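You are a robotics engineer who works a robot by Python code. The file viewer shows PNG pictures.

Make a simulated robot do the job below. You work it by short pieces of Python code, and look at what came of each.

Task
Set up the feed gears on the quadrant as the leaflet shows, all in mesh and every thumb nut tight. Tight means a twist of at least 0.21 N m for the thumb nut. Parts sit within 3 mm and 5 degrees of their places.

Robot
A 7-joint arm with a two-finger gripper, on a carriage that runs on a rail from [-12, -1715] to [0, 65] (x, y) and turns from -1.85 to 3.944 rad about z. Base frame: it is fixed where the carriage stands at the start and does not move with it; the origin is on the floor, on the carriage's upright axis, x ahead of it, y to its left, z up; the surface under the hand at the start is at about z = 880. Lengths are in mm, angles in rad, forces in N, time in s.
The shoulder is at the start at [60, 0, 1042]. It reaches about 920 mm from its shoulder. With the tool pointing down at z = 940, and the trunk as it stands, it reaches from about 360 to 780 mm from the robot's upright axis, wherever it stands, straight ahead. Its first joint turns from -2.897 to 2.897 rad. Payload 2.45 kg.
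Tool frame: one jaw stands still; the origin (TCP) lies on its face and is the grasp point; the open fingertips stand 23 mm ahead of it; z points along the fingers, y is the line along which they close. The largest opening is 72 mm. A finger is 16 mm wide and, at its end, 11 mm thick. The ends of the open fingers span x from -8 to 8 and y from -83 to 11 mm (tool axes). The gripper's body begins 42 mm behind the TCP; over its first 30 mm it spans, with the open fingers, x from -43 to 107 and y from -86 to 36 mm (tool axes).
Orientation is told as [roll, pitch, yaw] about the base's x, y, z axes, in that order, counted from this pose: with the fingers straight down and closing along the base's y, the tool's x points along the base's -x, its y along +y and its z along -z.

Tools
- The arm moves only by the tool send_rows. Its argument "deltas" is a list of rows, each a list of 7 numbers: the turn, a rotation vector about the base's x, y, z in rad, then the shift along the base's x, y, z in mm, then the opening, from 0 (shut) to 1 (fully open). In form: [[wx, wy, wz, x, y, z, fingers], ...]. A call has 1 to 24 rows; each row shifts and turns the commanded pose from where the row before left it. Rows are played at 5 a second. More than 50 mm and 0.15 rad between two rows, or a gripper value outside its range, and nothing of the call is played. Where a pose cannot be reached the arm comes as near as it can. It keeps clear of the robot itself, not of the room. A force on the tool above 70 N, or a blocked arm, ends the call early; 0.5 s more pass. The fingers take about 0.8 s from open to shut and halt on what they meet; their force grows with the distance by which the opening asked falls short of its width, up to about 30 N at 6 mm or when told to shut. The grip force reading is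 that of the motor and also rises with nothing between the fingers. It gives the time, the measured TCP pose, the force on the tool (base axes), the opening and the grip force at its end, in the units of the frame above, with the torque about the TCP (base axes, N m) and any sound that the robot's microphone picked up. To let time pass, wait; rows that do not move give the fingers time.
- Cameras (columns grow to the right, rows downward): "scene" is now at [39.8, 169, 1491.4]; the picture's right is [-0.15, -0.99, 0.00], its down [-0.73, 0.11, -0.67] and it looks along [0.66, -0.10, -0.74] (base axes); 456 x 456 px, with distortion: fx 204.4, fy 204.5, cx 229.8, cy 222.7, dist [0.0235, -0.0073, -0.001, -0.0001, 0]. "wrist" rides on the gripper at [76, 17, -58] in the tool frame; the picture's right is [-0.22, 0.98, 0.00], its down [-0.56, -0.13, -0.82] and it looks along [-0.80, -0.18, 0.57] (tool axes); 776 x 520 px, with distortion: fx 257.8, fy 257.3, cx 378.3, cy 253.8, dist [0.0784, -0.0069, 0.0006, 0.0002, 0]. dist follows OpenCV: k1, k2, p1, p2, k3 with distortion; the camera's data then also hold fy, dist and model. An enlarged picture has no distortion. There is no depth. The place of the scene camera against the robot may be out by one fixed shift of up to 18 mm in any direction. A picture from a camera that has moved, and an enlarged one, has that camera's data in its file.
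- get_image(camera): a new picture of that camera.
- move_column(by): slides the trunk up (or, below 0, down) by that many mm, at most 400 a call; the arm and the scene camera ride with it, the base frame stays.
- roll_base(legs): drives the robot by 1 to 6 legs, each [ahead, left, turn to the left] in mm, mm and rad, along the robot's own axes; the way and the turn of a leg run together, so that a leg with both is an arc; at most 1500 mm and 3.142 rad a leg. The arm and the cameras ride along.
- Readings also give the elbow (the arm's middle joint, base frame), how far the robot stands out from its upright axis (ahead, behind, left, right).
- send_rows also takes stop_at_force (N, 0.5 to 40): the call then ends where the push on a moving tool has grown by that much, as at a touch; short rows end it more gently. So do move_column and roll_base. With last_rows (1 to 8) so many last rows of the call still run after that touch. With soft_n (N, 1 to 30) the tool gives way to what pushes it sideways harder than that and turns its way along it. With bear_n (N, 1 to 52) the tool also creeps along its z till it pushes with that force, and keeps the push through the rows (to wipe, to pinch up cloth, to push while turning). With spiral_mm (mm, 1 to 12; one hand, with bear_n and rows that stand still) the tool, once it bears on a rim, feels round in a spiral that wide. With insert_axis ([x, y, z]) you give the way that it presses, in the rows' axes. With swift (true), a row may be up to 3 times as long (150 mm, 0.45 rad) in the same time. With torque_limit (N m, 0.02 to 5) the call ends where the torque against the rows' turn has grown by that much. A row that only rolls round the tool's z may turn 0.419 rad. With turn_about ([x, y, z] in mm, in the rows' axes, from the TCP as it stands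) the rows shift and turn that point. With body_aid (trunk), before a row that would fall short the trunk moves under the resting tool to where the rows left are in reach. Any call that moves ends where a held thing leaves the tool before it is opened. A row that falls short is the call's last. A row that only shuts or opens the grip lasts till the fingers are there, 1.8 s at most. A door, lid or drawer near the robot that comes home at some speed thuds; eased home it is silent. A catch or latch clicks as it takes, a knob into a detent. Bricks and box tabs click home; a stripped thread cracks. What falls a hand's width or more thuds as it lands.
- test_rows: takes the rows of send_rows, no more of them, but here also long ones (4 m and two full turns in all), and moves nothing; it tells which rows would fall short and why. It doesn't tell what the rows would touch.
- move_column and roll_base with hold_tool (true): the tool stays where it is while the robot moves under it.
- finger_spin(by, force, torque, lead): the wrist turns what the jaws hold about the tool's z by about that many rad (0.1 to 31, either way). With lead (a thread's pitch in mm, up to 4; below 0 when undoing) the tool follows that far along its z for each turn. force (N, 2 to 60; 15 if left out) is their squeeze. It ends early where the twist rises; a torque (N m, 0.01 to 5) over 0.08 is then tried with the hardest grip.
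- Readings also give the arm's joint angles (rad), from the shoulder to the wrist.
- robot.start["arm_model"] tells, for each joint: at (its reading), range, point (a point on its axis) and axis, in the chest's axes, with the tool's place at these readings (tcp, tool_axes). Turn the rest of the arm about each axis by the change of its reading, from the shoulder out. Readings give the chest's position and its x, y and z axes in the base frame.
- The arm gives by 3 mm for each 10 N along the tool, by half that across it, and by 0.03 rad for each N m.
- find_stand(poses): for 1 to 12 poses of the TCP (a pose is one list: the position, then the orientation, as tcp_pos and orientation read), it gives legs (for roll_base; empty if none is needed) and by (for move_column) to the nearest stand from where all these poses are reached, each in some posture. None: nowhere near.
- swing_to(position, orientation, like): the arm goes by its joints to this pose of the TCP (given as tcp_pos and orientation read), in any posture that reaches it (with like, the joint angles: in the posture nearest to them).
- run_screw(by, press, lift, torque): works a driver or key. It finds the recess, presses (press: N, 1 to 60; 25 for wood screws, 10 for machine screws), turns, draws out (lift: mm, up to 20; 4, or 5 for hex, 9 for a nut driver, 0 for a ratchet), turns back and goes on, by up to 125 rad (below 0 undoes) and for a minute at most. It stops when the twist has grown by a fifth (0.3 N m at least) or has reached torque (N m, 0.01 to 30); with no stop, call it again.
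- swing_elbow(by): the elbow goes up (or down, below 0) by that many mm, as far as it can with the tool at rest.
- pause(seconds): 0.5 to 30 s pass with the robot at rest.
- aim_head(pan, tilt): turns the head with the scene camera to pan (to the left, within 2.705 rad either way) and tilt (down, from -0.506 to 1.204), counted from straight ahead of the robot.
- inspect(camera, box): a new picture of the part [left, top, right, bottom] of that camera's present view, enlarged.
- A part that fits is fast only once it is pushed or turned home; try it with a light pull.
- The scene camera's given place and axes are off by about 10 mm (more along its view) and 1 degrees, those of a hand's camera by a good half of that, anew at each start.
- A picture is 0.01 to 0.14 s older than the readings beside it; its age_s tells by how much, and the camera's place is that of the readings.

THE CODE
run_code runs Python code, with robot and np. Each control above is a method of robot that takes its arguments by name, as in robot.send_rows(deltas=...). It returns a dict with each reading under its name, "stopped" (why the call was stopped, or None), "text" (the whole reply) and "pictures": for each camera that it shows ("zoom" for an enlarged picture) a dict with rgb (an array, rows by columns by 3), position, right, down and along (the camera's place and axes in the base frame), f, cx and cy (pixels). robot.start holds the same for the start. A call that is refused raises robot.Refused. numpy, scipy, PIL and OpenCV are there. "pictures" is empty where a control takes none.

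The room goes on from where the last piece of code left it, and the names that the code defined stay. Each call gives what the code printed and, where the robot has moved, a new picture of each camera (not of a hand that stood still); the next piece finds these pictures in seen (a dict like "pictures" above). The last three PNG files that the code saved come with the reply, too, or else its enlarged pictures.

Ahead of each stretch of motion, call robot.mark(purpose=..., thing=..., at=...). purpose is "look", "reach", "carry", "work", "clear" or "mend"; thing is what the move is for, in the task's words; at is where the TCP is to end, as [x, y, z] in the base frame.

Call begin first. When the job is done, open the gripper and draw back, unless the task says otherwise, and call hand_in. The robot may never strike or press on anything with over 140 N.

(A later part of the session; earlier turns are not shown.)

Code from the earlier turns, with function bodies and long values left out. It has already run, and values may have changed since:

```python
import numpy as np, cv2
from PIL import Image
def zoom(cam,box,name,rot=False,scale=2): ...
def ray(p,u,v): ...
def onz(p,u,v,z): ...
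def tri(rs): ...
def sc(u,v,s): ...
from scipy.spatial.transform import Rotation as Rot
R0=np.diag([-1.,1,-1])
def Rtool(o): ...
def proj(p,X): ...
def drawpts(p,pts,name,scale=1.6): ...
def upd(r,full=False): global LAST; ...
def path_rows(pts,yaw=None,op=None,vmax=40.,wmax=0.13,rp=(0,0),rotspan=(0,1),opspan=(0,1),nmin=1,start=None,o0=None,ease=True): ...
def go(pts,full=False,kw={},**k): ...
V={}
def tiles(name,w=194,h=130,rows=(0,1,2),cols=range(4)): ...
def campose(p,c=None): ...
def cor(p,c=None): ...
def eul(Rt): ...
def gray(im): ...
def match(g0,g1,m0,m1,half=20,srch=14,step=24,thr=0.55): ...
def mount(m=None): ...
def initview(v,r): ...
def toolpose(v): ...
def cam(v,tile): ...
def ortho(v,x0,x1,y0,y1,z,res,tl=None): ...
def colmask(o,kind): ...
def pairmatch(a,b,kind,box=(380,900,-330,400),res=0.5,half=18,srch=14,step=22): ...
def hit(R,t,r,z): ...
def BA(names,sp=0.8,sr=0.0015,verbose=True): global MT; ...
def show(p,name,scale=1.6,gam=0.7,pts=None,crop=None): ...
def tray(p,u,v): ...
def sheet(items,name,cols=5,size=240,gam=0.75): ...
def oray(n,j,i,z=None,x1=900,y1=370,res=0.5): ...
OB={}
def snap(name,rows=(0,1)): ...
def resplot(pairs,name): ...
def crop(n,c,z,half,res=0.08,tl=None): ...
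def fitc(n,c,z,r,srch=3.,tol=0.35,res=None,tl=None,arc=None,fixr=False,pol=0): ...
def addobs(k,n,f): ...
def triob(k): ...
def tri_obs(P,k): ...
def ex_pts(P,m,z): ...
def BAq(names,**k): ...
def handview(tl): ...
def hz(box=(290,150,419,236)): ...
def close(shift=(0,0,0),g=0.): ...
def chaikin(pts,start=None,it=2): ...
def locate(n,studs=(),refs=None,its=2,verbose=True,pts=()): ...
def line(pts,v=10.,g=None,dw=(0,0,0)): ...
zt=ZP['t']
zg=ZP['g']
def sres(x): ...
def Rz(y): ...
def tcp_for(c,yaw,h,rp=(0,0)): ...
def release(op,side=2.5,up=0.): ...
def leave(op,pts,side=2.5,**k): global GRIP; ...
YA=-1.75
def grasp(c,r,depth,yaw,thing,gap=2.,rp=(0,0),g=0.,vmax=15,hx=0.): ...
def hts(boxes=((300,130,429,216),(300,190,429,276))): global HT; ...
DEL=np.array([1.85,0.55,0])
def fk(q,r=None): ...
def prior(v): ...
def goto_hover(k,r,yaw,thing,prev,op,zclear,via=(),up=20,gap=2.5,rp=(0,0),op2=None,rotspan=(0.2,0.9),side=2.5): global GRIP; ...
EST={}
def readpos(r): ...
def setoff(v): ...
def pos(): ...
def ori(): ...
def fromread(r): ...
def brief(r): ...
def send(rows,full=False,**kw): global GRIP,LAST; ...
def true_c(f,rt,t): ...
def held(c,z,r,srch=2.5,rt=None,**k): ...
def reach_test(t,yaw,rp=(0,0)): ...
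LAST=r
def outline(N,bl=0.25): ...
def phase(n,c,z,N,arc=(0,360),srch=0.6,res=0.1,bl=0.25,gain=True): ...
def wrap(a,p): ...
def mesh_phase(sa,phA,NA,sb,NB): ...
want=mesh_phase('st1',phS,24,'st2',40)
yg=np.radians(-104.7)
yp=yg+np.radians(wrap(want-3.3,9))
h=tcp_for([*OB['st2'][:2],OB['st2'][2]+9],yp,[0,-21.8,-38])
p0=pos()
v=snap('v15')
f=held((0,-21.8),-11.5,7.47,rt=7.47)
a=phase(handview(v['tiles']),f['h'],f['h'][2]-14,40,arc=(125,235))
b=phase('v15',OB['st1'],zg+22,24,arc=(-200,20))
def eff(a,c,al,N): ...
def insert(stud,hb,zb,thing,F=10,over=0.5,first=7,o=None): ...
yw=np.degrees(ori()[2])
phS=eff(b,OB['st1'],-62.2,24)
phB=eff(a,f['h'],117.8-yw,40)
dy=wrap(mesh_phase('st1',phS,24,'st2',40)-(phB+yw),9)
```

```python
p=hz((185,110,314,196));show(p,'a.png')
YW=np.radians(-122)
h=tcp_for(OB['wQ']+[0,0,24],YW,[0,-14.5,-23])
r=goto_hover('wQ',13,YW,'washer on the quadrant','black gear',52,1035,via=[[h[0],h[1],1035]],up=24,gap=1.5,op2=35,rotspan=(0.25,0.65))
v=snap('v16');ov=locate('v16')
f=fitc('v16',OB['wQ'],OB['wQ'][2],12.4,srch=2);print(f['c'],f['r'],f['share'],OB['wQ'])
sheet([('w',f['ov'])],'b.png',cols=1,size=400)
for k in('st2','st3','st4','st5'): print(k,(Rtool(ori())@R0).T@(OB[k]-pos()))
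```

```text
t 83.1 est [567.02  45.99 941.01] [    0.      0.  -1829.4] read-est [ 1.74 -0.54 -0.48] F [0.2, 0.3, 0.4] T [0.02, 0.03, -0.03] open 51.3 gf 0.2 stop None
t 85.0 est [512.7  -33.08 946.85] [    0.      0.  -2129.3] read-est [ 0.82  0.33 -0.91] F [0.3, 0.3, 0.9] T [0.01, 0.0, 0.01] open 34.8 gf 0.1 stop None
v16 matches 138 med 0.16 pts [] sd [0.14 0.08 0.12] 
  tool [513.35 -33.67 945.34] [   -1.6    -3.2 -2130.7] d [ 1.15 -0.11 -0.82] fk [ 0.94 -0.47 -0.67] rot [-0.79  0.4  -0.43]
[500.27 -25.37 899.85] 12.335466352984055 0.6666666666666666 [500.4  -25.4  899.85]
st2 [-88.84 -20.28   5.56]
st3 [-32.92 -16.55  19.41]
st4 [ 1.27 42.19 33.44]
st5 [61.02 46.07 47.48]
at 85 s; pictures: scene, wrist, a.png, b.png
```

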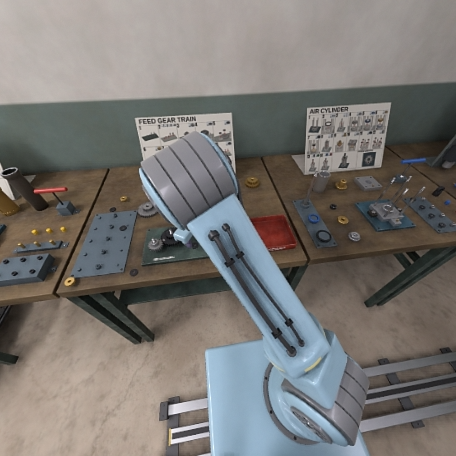

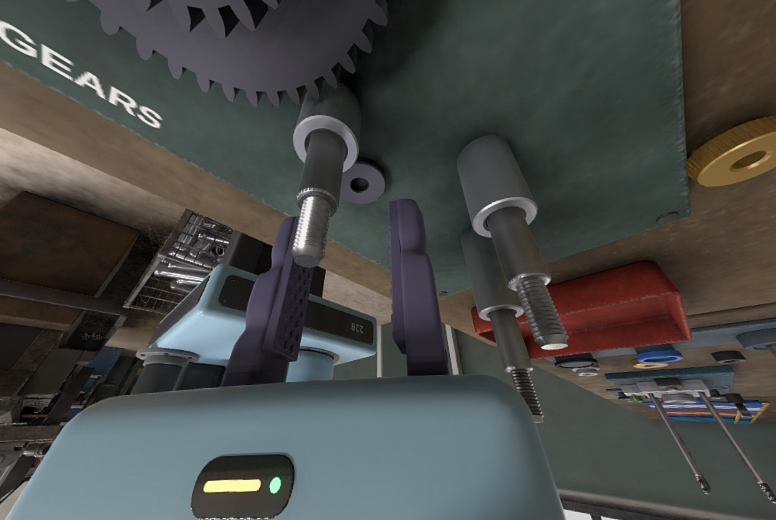

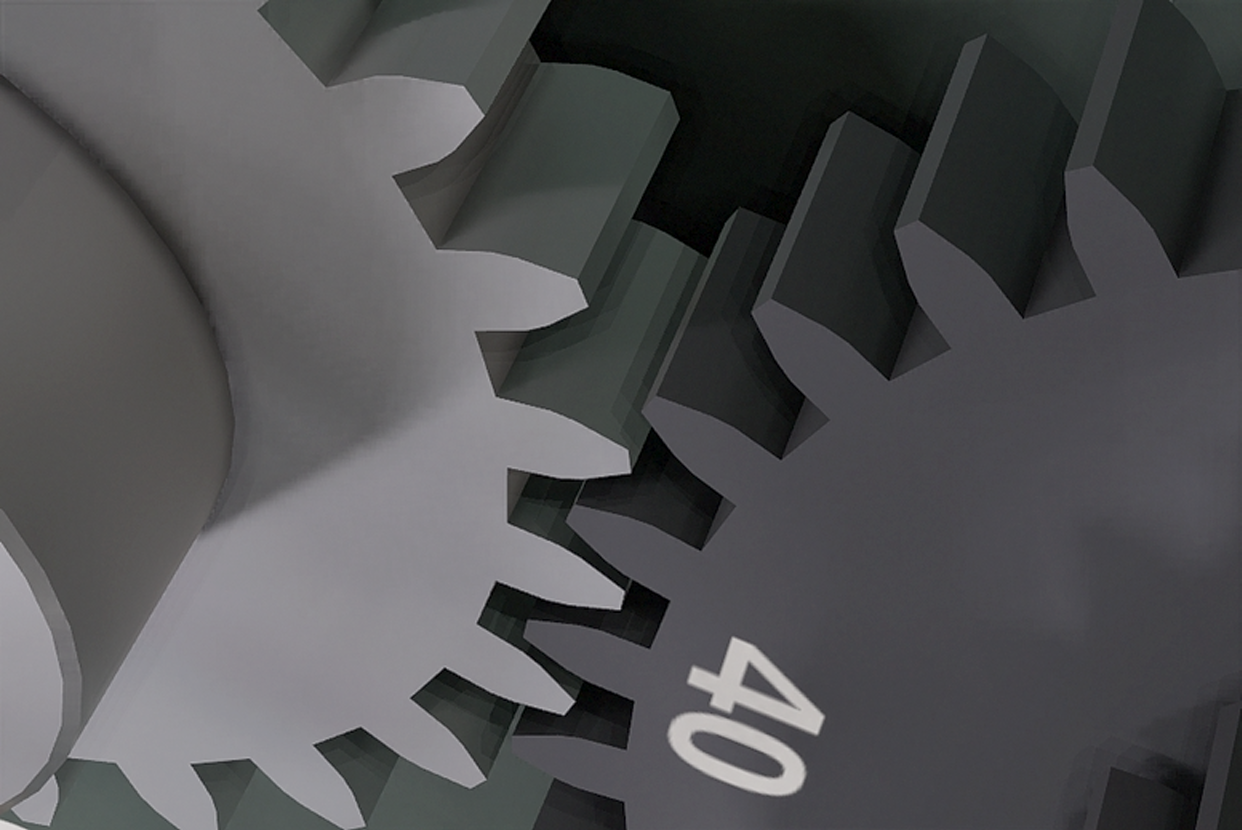

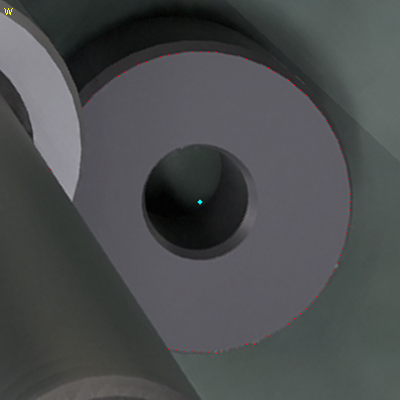

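```python
def grasp_soft(c,r,depth,yaw,thing,gap=1.5,rp=(0,0),hx=0.,F=6):
    e=tcp_for(c,yaw,[hx,-r-0.2,depth-23],rp);m=tcp_for(c,yaw,[hx,-r-gap,depth-23],rp)
    robot.mark(purpose='reach',thing=thing,at=e.tolist())
    dw=(Rot.from_euler('xyz',[rp[0],rp[1],yaw])*Rot.from_euler('xyz',ori()).inv()).as_rotvec()
    r=send(line([[m[0],m[1],pos()[2]-6],m+[0,0,2.5],e],v=10,dw=dw),stop_at_force=F)
    if r['stopped']: return r
    return send([[0,0,0,0,0,0,0]])
r=grasp_soft(f['c'],13,3.8,YW,'washer on the quadrant',gap=1.2)
hts();f=held((0,-13),-19,12.35,rt=12.35);show(HT[0],'a.png')
```

```text
t 86.5 est [511.47 -32.36 919.05] [    0.      0.  -2129.3] read-est [ 0.07 -0.22 -0.09] F [0.2, -0.3, -0.4] T [-0.01, -0.02, -0.04] open 34.8 gf 0.1 stop None
t 87.3 est [511.47 -32.36 919.05] [    0.      0.  -2129.3] read-est [-0.04 -0.04 -0.1 ] F [0.7, 0.3, 0.3] T [0.0, 0.0, -0.01] open 24.5 gf 29.5 stop None
   ! mean force: [-0.22, -0.16, -0.16]
held [ -0.9  -12.63 -19.  ] 12.229 0.47 -> [ -0.11 -12.87 -19.72]
at 87 s; pictures: scene, wrist, a.png
```

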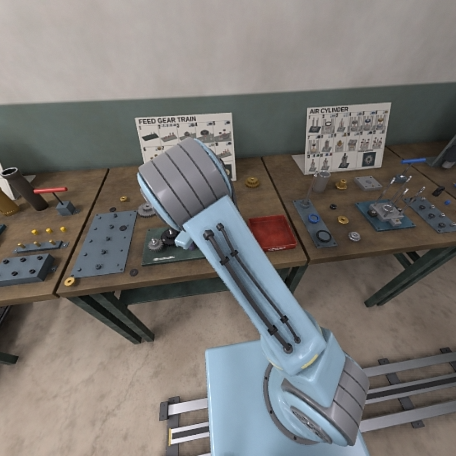

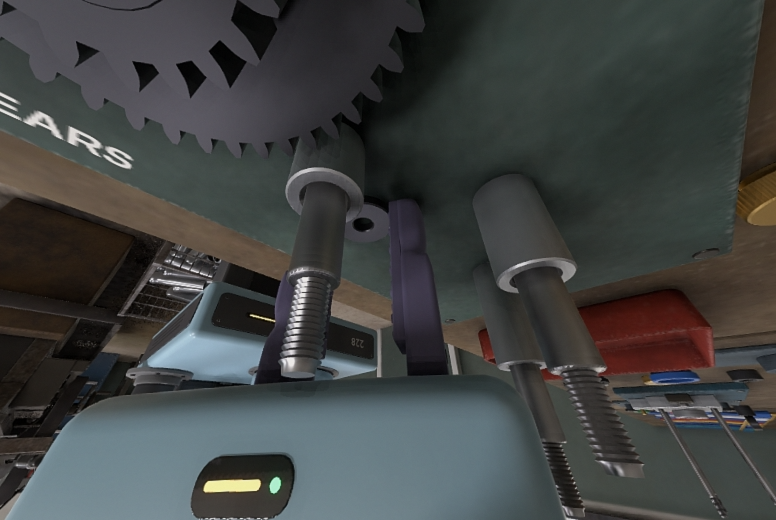

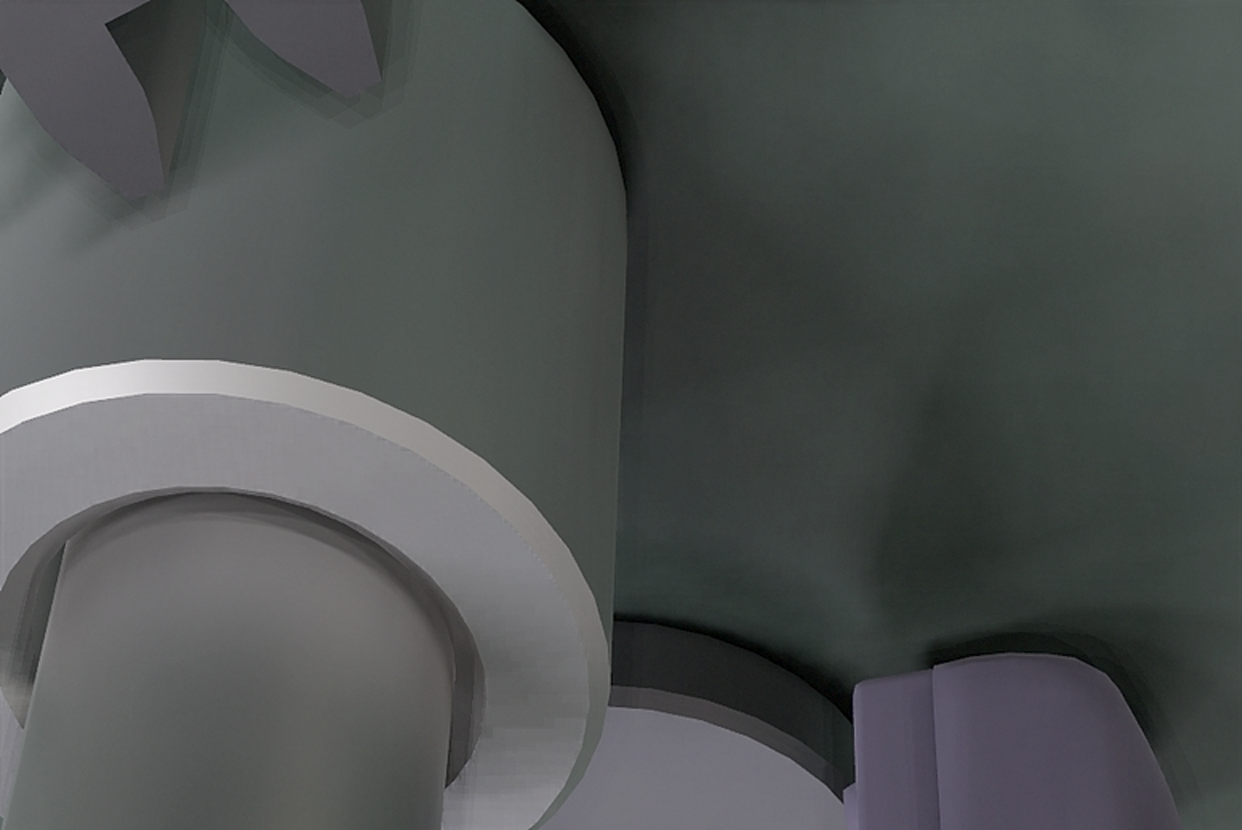

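```python
h=tcp_for([*OB['st2'][:2],OB['st2'][2]+7],YW,[0,-13,-24.7]);print(h)
robot.mark(purpose='carry',thing='washer',at=h.tolist())
p0=pos()
r=go(chaikin([[p0[0],p0[1],1015],[h[0]-3,h[1]-5,1008],h]),yaw=YW,vmax=35)
v=snap('v17');ov=locate('v17',studs=('st1',))
hts();f=held((0,-13),-19.6,12.35,rt=12.35);f2=held(f['h'],f['h'][2],4.7,srch=0.6)
sheet([('top',f['ov']),('hole',f2['ov'])],'b.png',cols=2,size=460)
```

```text
[554.39  45.49 982.35]
t 89.2 est [554.39  45.49 982.35] [    0.      0.  -2129.3] read-est [ 0.28 -0.77  0.85] F [0.0, -0.1, 0.1] T [0.01, 0.0, 0.0] open 24.5 gf 29.6 stop None
  st1 [-0.07  0.02  0.  ] 1.0
v17 matches 475 med 0.11 pts [[0.0, 0.01]] sd [0.08 0.04 0.05] 
  tool [554.87  44.71 984.09] [    5.4     0.3 -2130.9] d [ 1.6   0.11 -0.01] fk [ 1.37 -0.27  0.25] rot [-0.71  0.62 -0.2 ]
held [ -0.22 -12.76 -19.6 ] 12.305 0.74 -> [  0.07 -12.85 -19.87]
held [  0.06 -12.86 -19.87] 4.774 0.78 -> [  0.06 -12.86 -19.87]
at 89 s; pictures: scene, wrist, b.png
```

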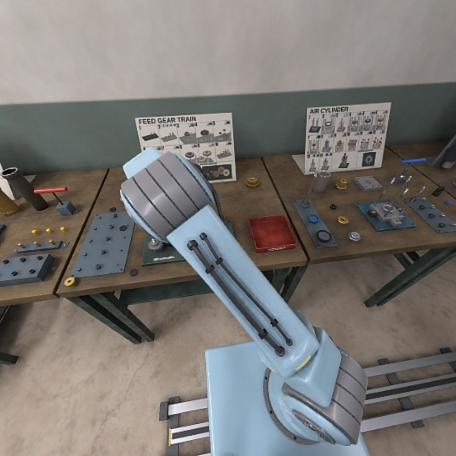

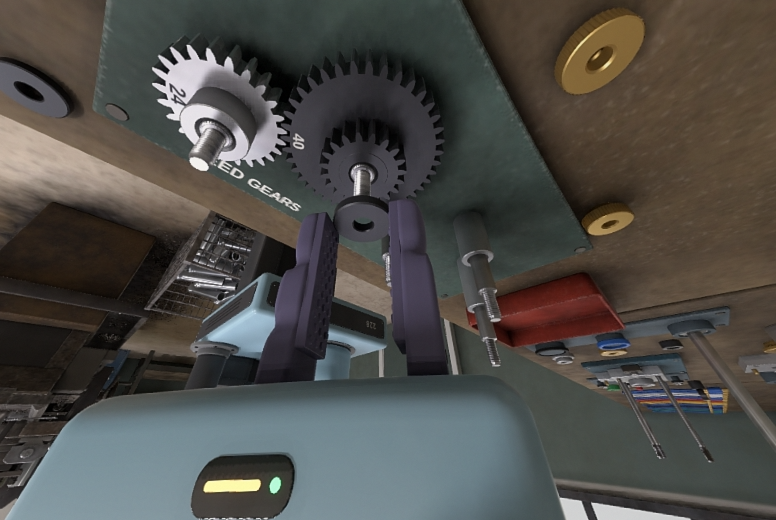

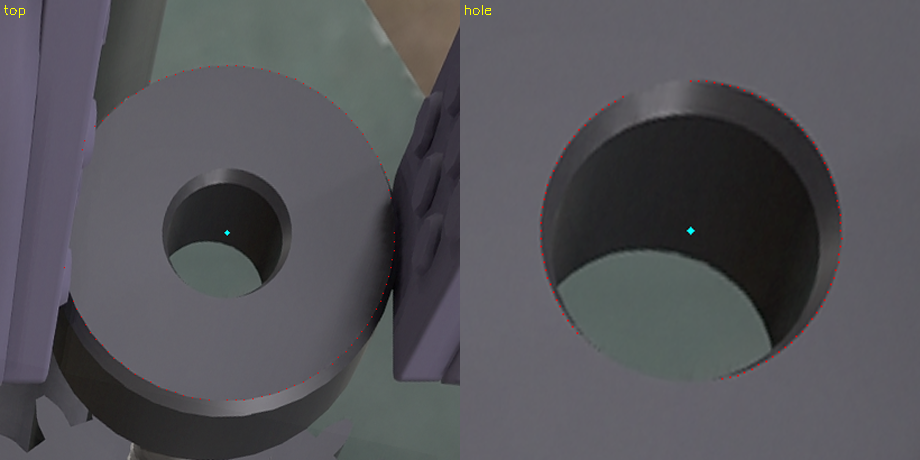

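```python
r=insert('st2',f['h']-[0,0,5],zg+36.2,'washer',F=5,over=0.3,first=5,o=[0,0,YW])
assert pos()[2]<958
r=goto_hover('wF',13,YA,'washer','washer',35,1010,via=[[460,165,1000]],up=24,gap=2)
v=snap('v18');ov=locate('v18')
f=fitc('v18',OB['wF'],OB['wF'][2],12.35,srch=3);print(f['c'],f['r'],f['share'],OB['wF'])
sheet([('w',f['ov']),('around',crop('v18',OB['wF'],zt+5,50,res=0.25)[0])],'b.png',cols=2,size=400)
```

```text
corr [-0.57  0.93] [2.62 4.69 1.61] to [554.31  45.63 955.92]
t 90.6 est [554.31  45.63 955.62] [    0.      0.  -2129.3] read-est [0.14 0.54 1.55] F [2.2, -1.0, 1.6] T [0.02, -0.06, -0.02] open 24.5 gf 29.4 stop None
t 91.7 est [556.43  44.31 955.62] [    0.      0.  -2129.3] read-est [-1.26  1.02  0.38] F [0.0, -0.2, -0.3] T [-0.03, -0.02, -0.02] open 35.1 gf 0.0 stop None
t 93.6 est [445.14 176.71 932.87] [    0.     0. -1750.] read-est [ 0.91 -0.08  0.26] F [-0.4, -0.7, 0.2] T [0.02, 0.01, 0.0] open 35.1 gf 0.0 stop None
v18 matches 40 med 0.31 pts [] sd [0.24 0.25 0.31] 
  tool [444.37 176.83 933.07] [   -4.1    -2.3 -1749.4] d [ 0.19  0.38 -0.18] fk [0.02 0.33 0.27] rot [-0.04  0.72 -0.65]
[430.6  179.29 885.87] 12.396331184409187 0.8083333333333333 [430.38 179.38 885.87]
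at 94 s; pictures: scene, wrist, b.png
```

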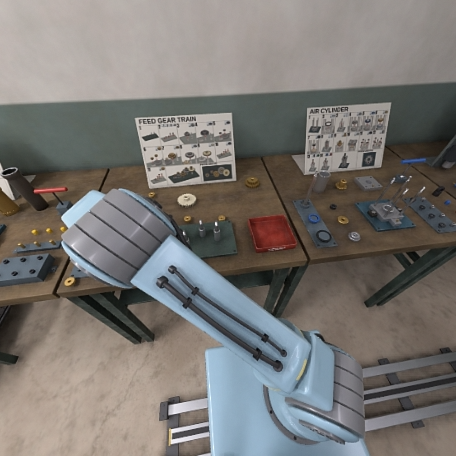

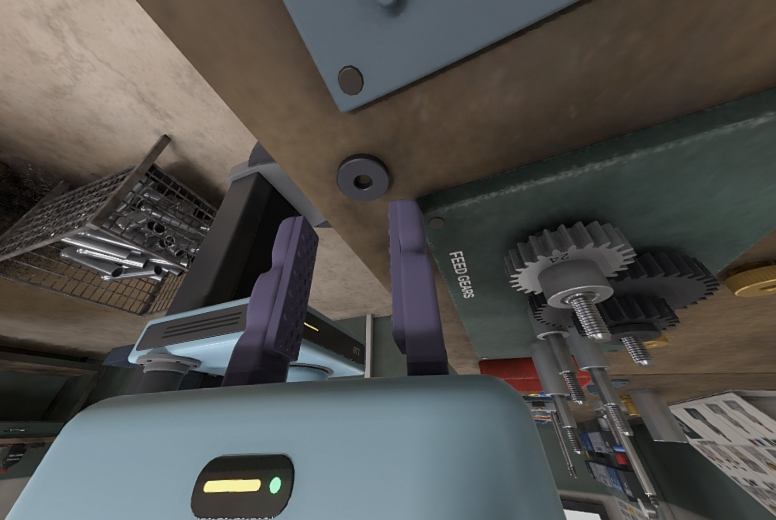

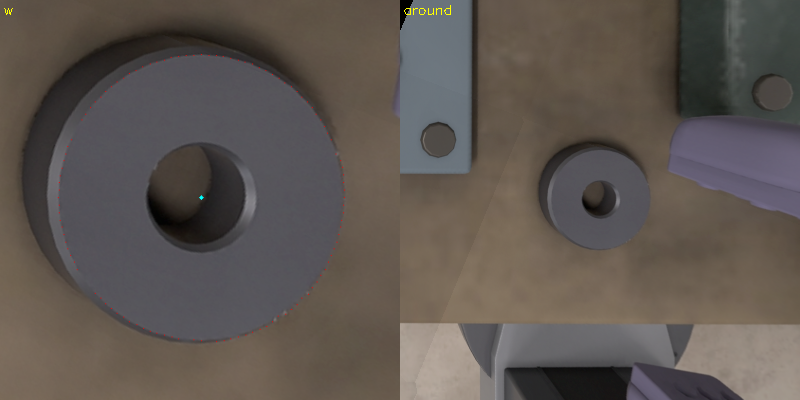

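```python
r=grasp_soft(f['c'],13,4.0,YA,'washer',gap=1.5)
assert 22<r['opening']<27
h=tcp_for([*OB['st1'][:2],OB['st1'][2]+7],YA,[0,-13,-24.5]);print(h)
robot.mark(purpose='carry',thing='washer',at=h.tolist())
p0=pos()
r=go(chaikin([[p0[0],p0[1],995],h]),yaw=YA,vmax=35)
v=snap('v19');ov=locate('v19',studs=('st2',))
hts();f=held((0,-13),-19.3,12.35,rt=12.35);f2=held(f['h'],f['h'][2],4.77,srch=0.6)
sheet([('top',f['ov']),('hole',f2['ov'])],'b.png',cols=2,size=460)
```

```text
t 95.2 est [443.59 176.94 904.87] [    0.    -0. -1750.] read-est [ 0.09  1.09 -0.88] F [-0.6, -0.5, 0.0] T [-0.01, -0.04, 0.01] open 35.1 gf 0.0 stop None
t 96.0 est [443.59 176.94 904.87] [    0.    -0. -1750.] read-est [-0.33  1.95 -0.6 ] F [0.1, 0.2, 0.3] T [0.0, 0.0, -0.02] open 24.8 gf 29.1 stop None
   ! mean force: [0.15, -0.18, -0.13]
[526.34 106.66 982.05]
t 97.9 est [526.34 106.66 982.05] [   -0.     0. -1750.] read-est [-0.47 -0.11 -0.98] F [0.3, -0.4, -0.2] T [0.02, 0.01, -0.02] open 24.8 gf 30.3 stop None
  st2 [-0.06  0.08  0.  ] 0.96
v19 matches 321 med 0.12 pts [[-0.04, 0.02]] sd [0.08 0.08 0.07] 
  tool [526.41 106.61 981.63] [    4.2    -0.8 -1750.3] d [0.89 0.61 0.29] fk [0.59 0.8  0.73] rot [ 0.47 -0.32  1.06]
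held [  2.37 -13.3  -19.3 ] 12.563 0.7 -> [  0.96 -12.88 -18.06]
held [  0.95 -12.88 -18.06] 4.773 0.82 -> [  0.95 -12.88 -18.06]
at 98 s; pictures: scene, wrist, b.png
```

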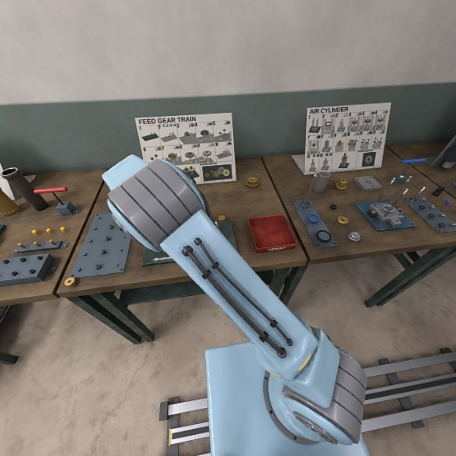

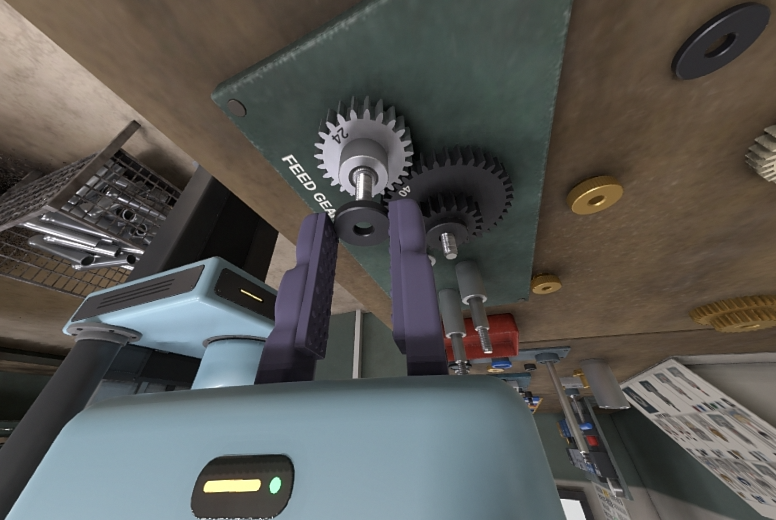

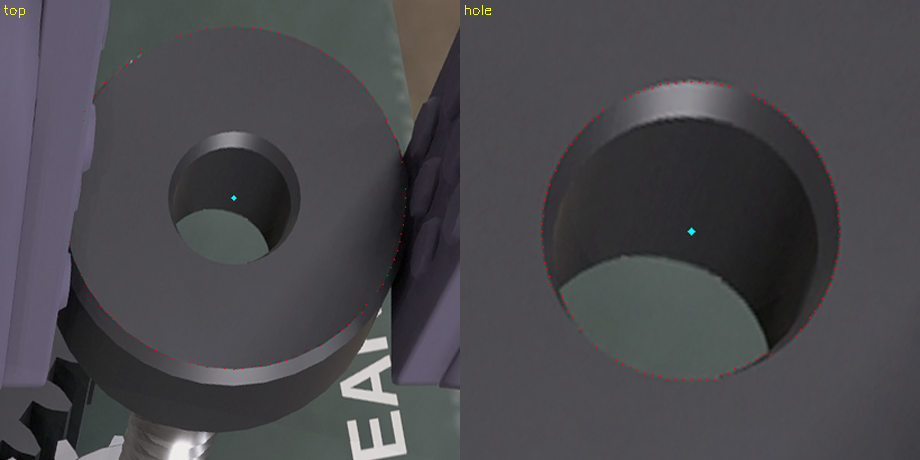

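```python
r=insert('st1',f['h']-[0,0,5],zg+36.4,'washer',F=5,over=0.2,first=5,o=[0,0,YA])
assert pos()[2]<957
YN=-2.6
OB['nA']=np.array([642.05,-0.15,896.87])
r=goto_hover('nA',14,YN,'thumb nut','washer',36,1005,via=[[625,30,1000]],up=22,gap=2,op2=38)
v=snap('v20');ov=locate('v20')
f=fitc('v20',OB['nA'],OB['nA'][2],5.35,srch=3);print(f['c'],f['r'],f['share'],OB['nA'])
f2=fitc('v20',f['c'],OB['nA'][2],13.3,srch=1,tol=0.6);print(f2['c'],f2['r'],f2['share'])
sheet([('n',f['ov']),('n',f2['ov']),('around',crop('v20',OB['nA'],zt+16,50,res=0.25)[0])],'b.png',cols=3,size=400)
```

```text
corr [-0.01  1.02] [1.52 3.95 0.29] to [526.39 107.62 954.31]
t 99.3 est [526.39 107.62 954.11] [    0.     0. -1750.] read-est [1.03 0.63 1.25] F [-2.6, -0.9, 1.6] T [0.0, 0.03, -0.02] open 24.8 gf 29.9 stop None
t 100.3 est [528.85 107.18 954.11] [    0.     0. -1750.] read-est [ 0.6   0.75 -0.77] F [0.2, 0.4, -0.3] T [-0.02, 0.0, -0.03] open 35.5 gf 0.0 stop None
t 102.9 est [650.3  -13.86 941.87] [   -0.     0. -2600.] read-est [-0.4   2.05 -0.2 ] F [-0.1, -0.3, 0.1] T [0.03, -0.03, -0.02] open 38.1 gf 0.0 stop None
v20 matches 428 med 0.11 pts [] sd [0.07 0.04 0.07] 
  tool [650.   -12.55 941.61] [   -2.5     1.7 -2597. ] d [ 1.47  0.13 -0.03] fk [1.33 0.41 0.54] rot [-0.5   1.58 -0.05]
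[642.04  -0.16 896.87] 5.366268116661264 0.9416666666666667 [642.05  -0.15 896.87]
[642.02  -0.16 896.87] 13.388815297409236 0.975
at 103 s; pictures: scene, wrist, b.png
```

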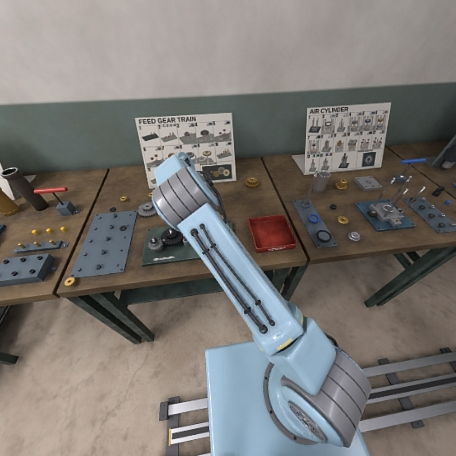

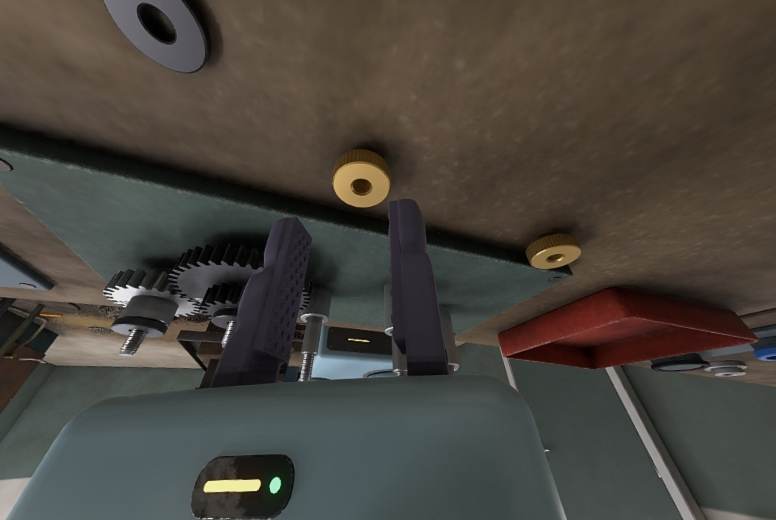

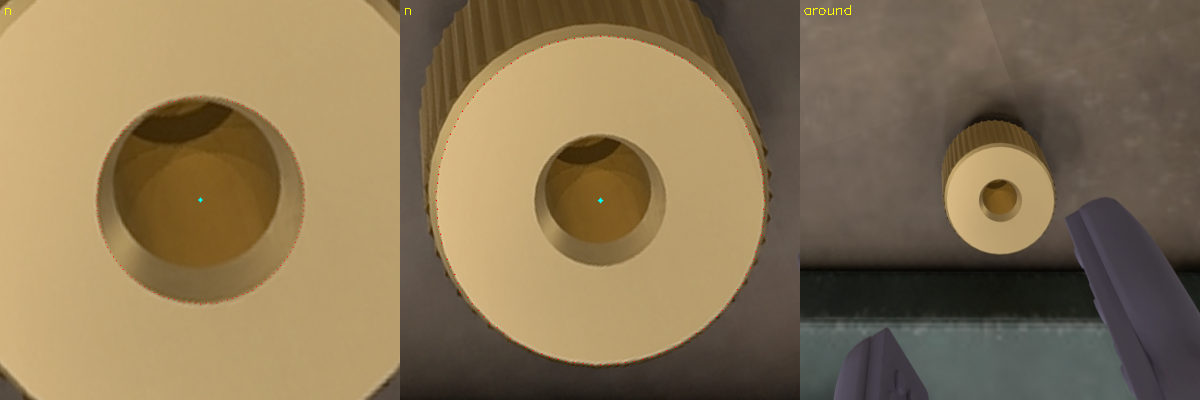

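```python
old=DEL.copy();DEL=np.array([1.13,0.73,0]);Rh=Rtool(ori())@R0;EST['off']=EST['off']+(Rh@old-old)-(Rh@DEL-DEL);print(EST['off'])
r=grasp(f['c'],14,10,YN,'thumb nut',hx=-1.0,gap=1.8)
assert 24<r['opening']<29
h=tcp_for([*OB['st1'][:2],OB['st1'][2]+7],YN,[-1,-14,-29]);print(h)
robot.mark(purpose='carry',thing='thumb nut',at=h.tolist())
p0=pos()
r=go(chaikin([[p0[0],p0[1],1005],[560,75,1005],h]),yaw=YN,vmax=40)
v=snap('v21');ov=locate('v21',studs=())
hts();f=held((-1,-14),-13,13.39,rt=13.39);f2=held(f['h'],f['h'][2],5.36,srch=0.6)
sheet([('top',f['ov']),('hole',f2['ov'])],'b.png',cols=2,size=460)
```

```text
[ 0.04  0.1  -0.03]
t 104.5 est [648.51 -12.84 909.87] [    0.    -0. -2600.] read-est [-0.2   0.15  0.04] F [-0.8, -0.8, -1.1] T [-0.04, -0.02, 0.0] open 26.8 gf 30.2 stop None
[519.91  96.46 986.55]
t 106.6 est [536.71  87.67 995.26] [   -1.5     2.3 -2597.1] read-est [0. 0. 0.] F [-0.5, 0.5, 0.3] T [0.01, -0.05, 0.03] open 0.1 gf 22.8 stop stopped in row 8: the held thing left the tool; the commanded pose is now the measured one
   ! stopped in row 8: the held thing left the tool; the commanded pose is now the measured one
v21 matches 179 med 0.15 pts [] sd [0.12 0.08 0.11] 
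  tool [537.09  86.57 994.7 ] [   -1.7     2.3 -2596.8] d [ 0.86 -1.05 -0.58] fk [ 0.22 -0.63 -0.49] rot [0.07 2.07 0.01]
held [  1.29 -13.51 -13.  ] 13.403 0.33 -> [  1.21 -13.48 -12.93]
held [  0.75 -14.13 -12.93] 5.186 0.39 -> [  0.75 -14.13 -12.93]
at 107 s; pictures: scene, wrist, b.png
```

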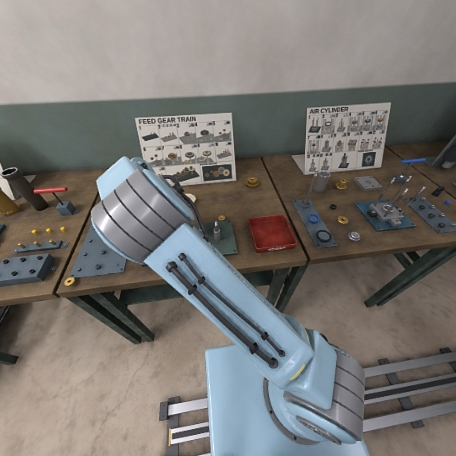

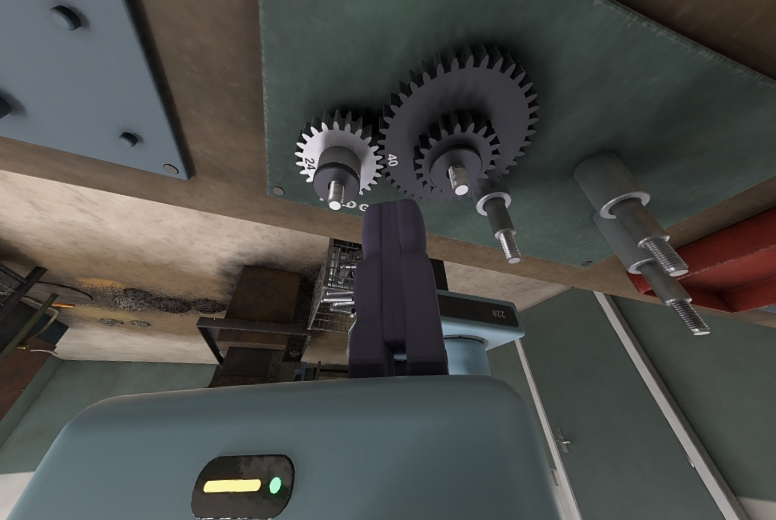

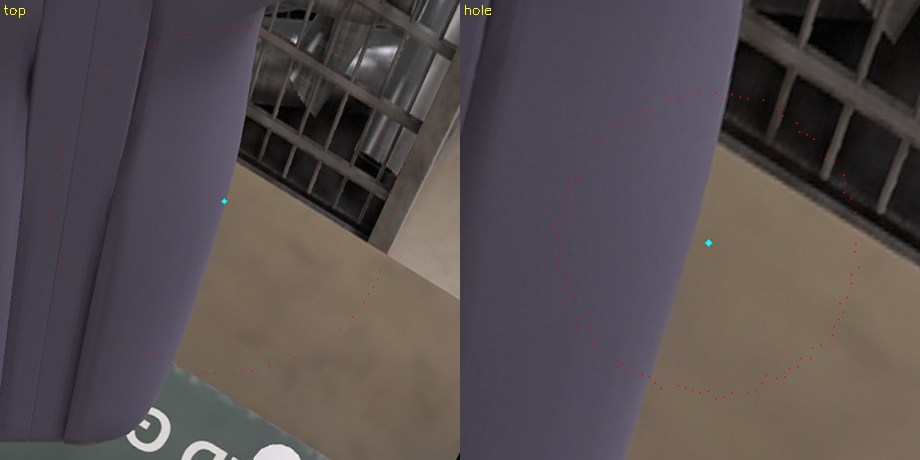

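```python
print(LAST['text'])
p=zoom('scene',[55,160,295,330],'a.png',scale=2.6)
p=zoom('scene',[160,170,260,270],'b.png',scale=2)
p=zoom('scene',[0,230,226,456],'c.png',scale=2)
```

```text
clock: 106.6
tcp_pos: [538.2, 89.9, 995.4]
orientation: [-0.002, 0.004, -2.597]
contact_force: [-0.5, 0.5, 0.3]
ft_torque: [0.01, -0.05, 0.03]
opening: 0.1
grasp_force: 22.8
joint angles: [-0.965, 0.794, -0.609, 1.433, 0.14, 1.251, 2.512]
elbow: [250.9, -8.8, 1302.2]
joints allow a turn about the tool's z of: [1.92, -6.283]
trunk travel left (down, up): [-525.0, 65.0]
robot x, y, heading: [-4.5, -250.0, 0.0]
stands out: [644.0, 228.0, 527.0, 1675.0]
chest position: [-2.1, -250.4, 1041.4]
chest axes: [[1.0, 0.0014, 0.0006], [-0.0014, 1.0, -0.0003], [-0.0006, 0.0003, 1.0]]
head pan, tilt: [-0.155, 0.836]
stopped in row 8: the held thing left the tool; the commanded pose is now the measured one
at 107 s; pictures: a.png, b.png, c.png
```

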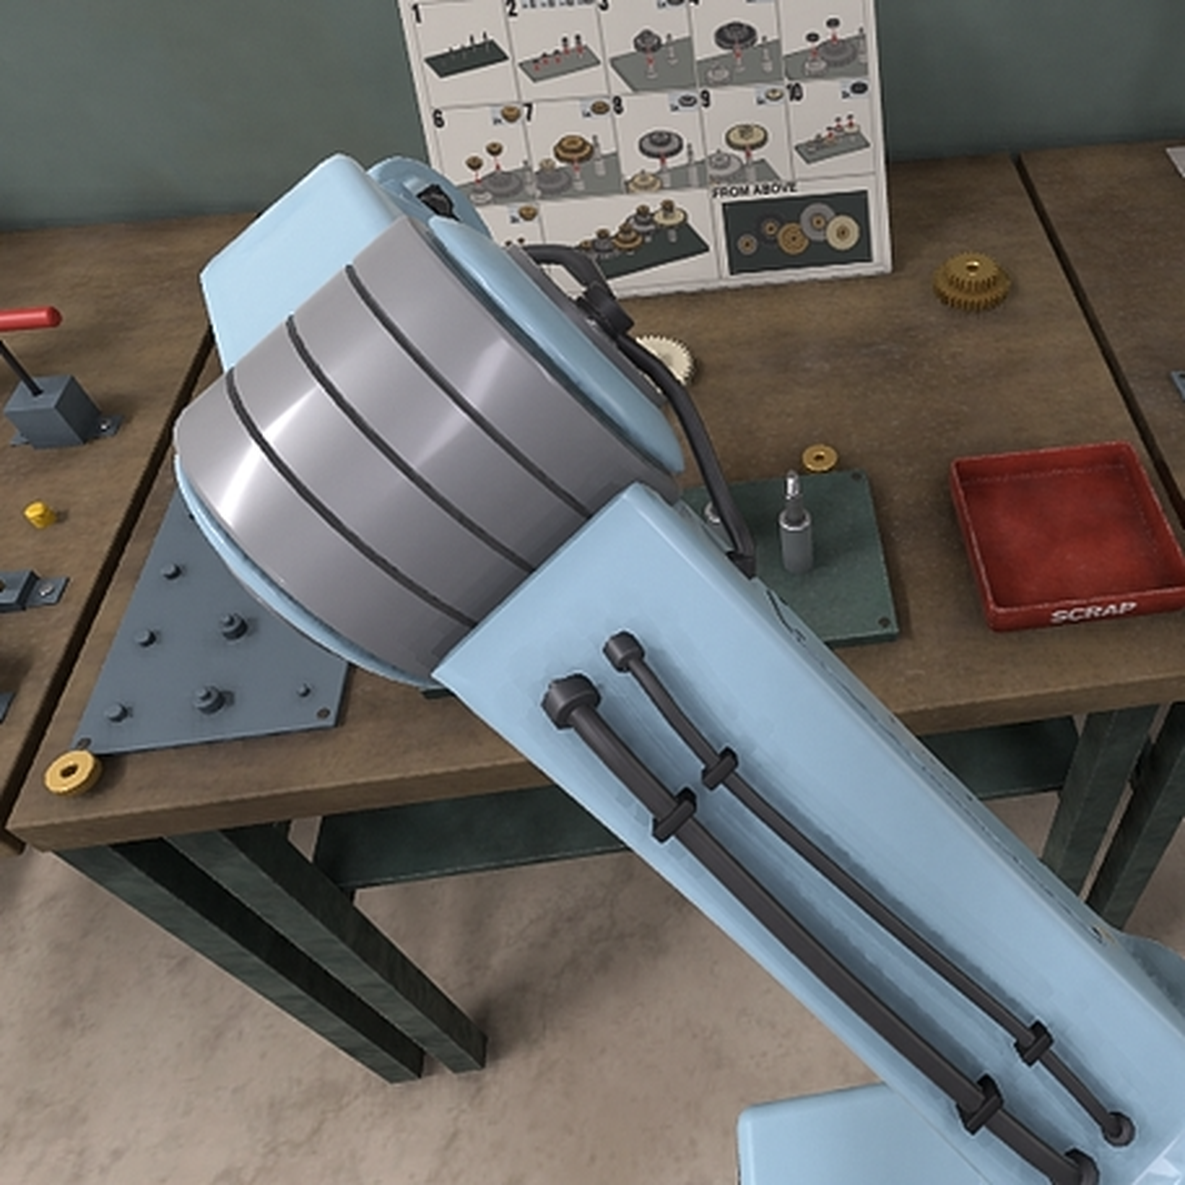

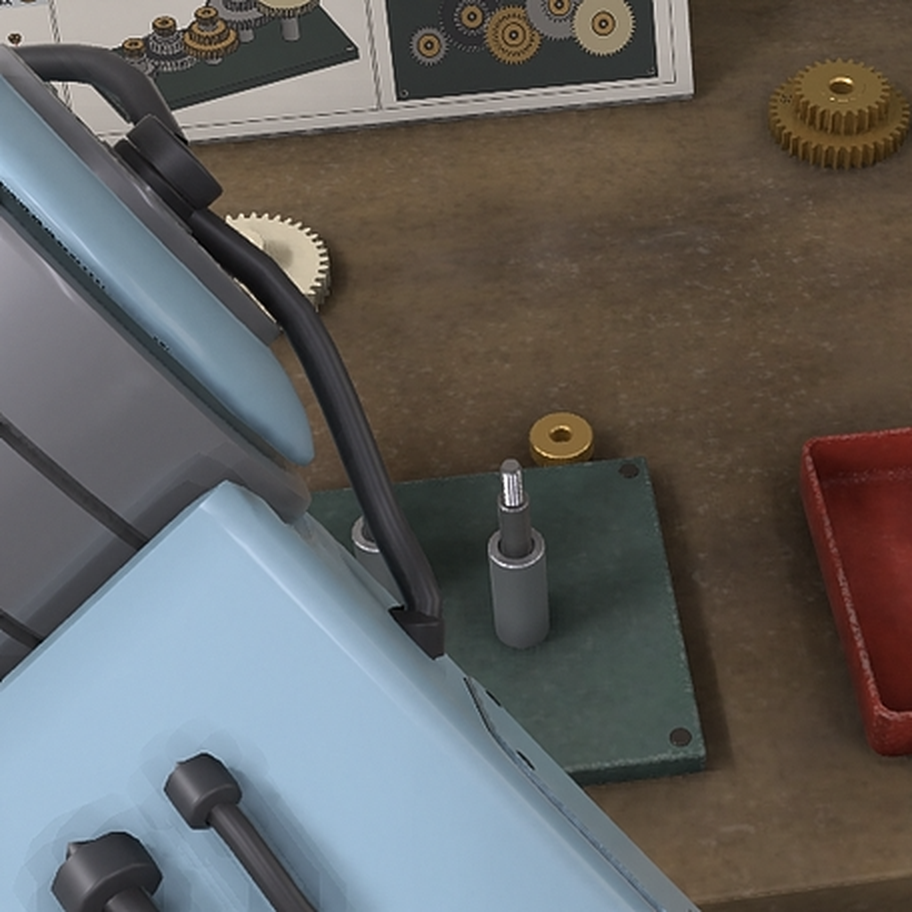

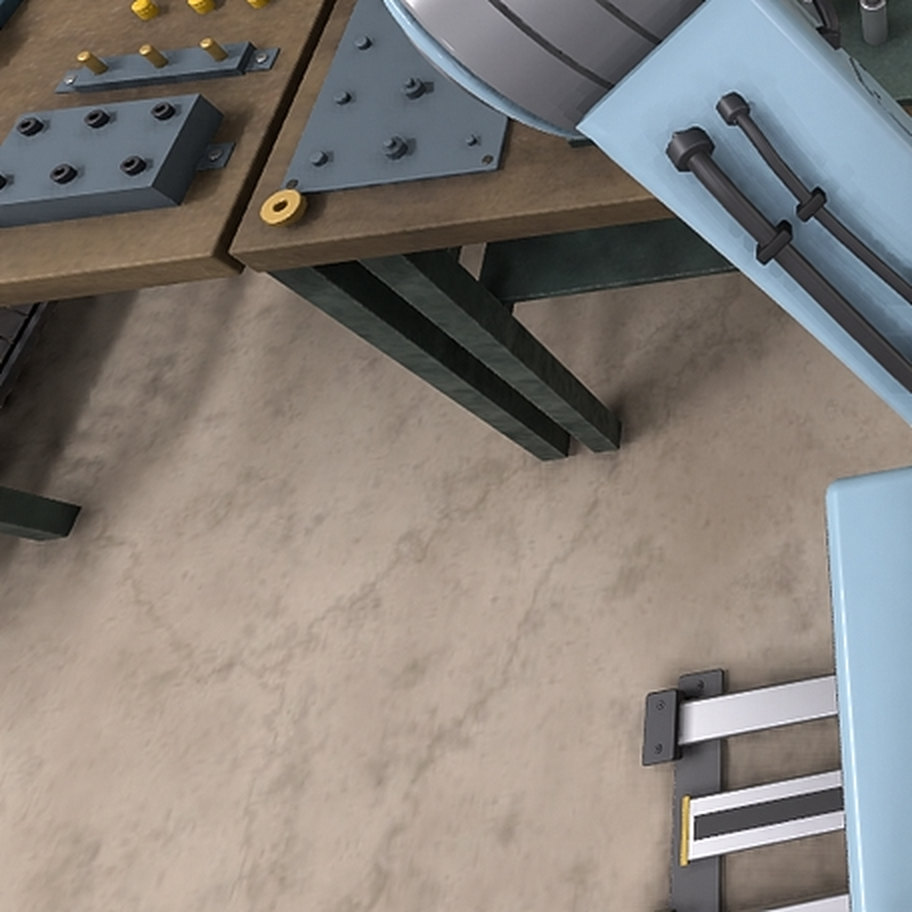

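```python
robot.mark(purpose='mend',thing='thumb nut that slipped',at=[665,30,1030])
r=go(chaikin([[560,75,1030],[665,30,1030]]),yaw=YN,op=40,vmax=40)
v=snap('v22');ov=locate('v22')
o,xs,ys=ortho(v,400,760,-200,260,zt+8,0.4);Image.fromarray(o).save('a.png')
p=zoom('scene',[100,170,230,270],'b.png',scale=2.2)
```

```text
t 108.1 est [ 665.   30. 1030.] [    0.     0. -2600.] read-est [ 1.31 -1.07 -0.06] F [0.0, -0.6, 0.7] T [0.04, 0.03, 0.02] open 40.1 gf 0.0 stop None
v22 matches 979 med 0.11 pts [] sd [0.06 0.03 0.05] 
  tool [ 665.17   30.42 1029.47] [   -3.9     0.6 -2597.6] d [ 0.07  0.29 -0.8 ] fk [-0.17  0.32 -0.58] rot [-0.2   1.74 -0.61]
at 108 s; pictures: scene, wrist, a.png, b.png
```

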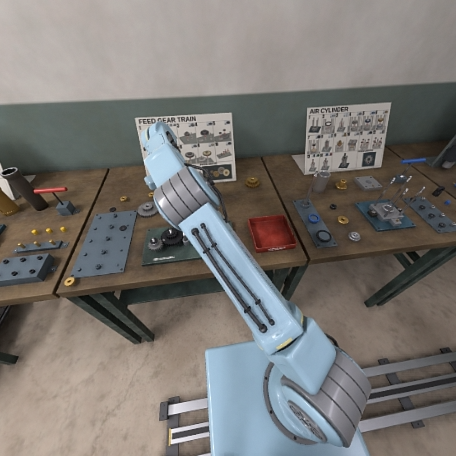

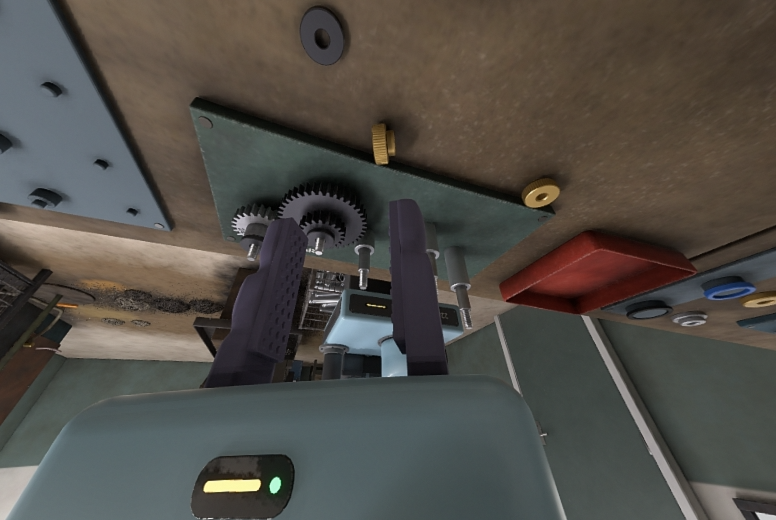

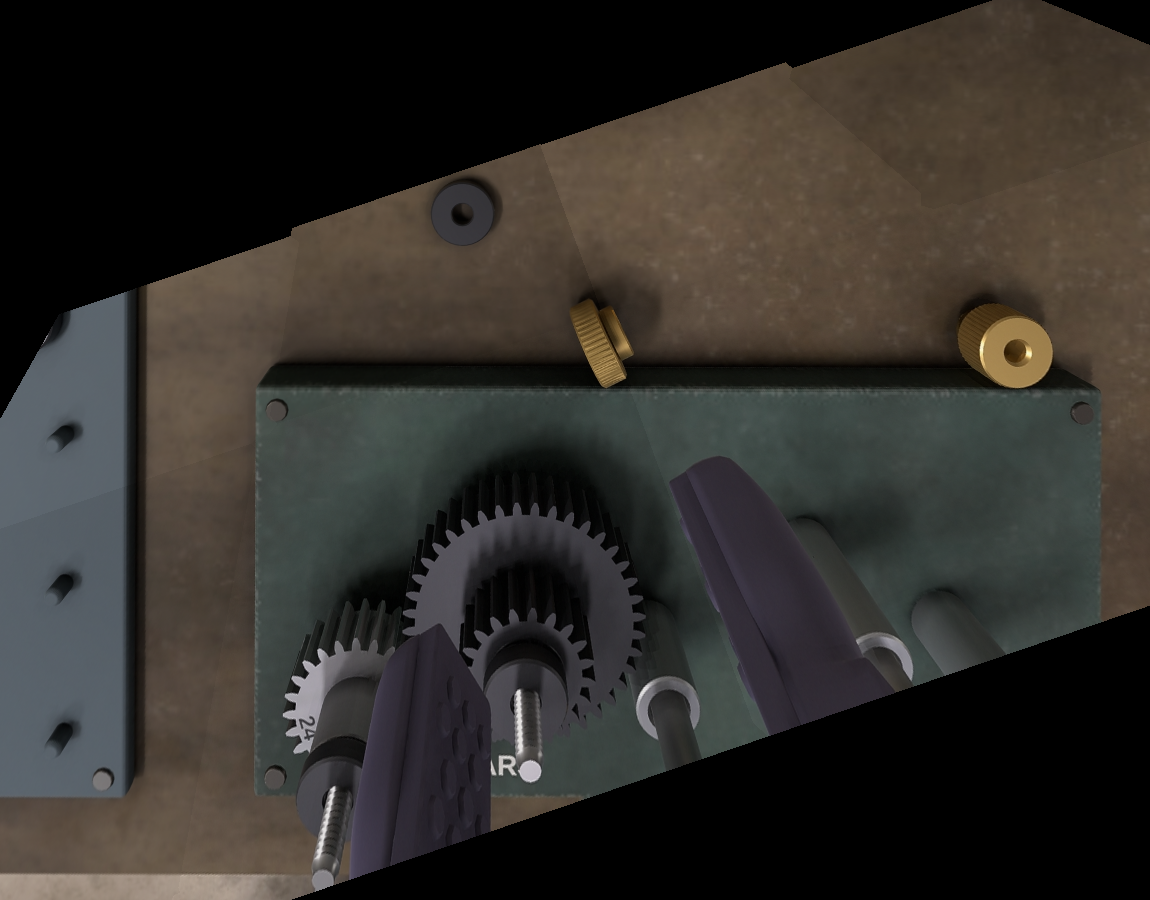

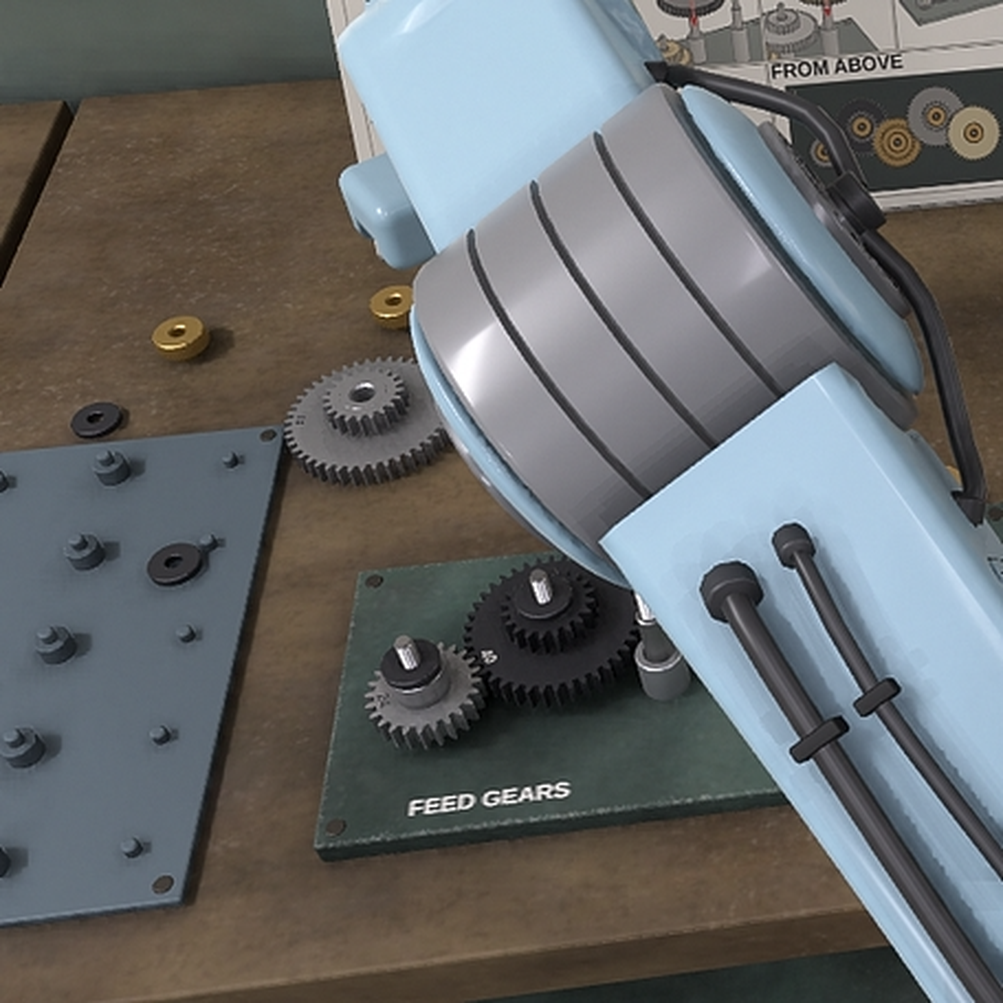

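```python
p=hz((320,100,449,186));show(p,'a.png')
o,xs,ys=ortho(V['v22'],600,660,-10,50,zt+14,0.08,tl=[p]);Image.fromarray(o).save('b.png');print(V['v22']['t'])
```

```text
[ 740.56   61.89 1083.45]
at 108 s; pictures: a.png, b.png
```

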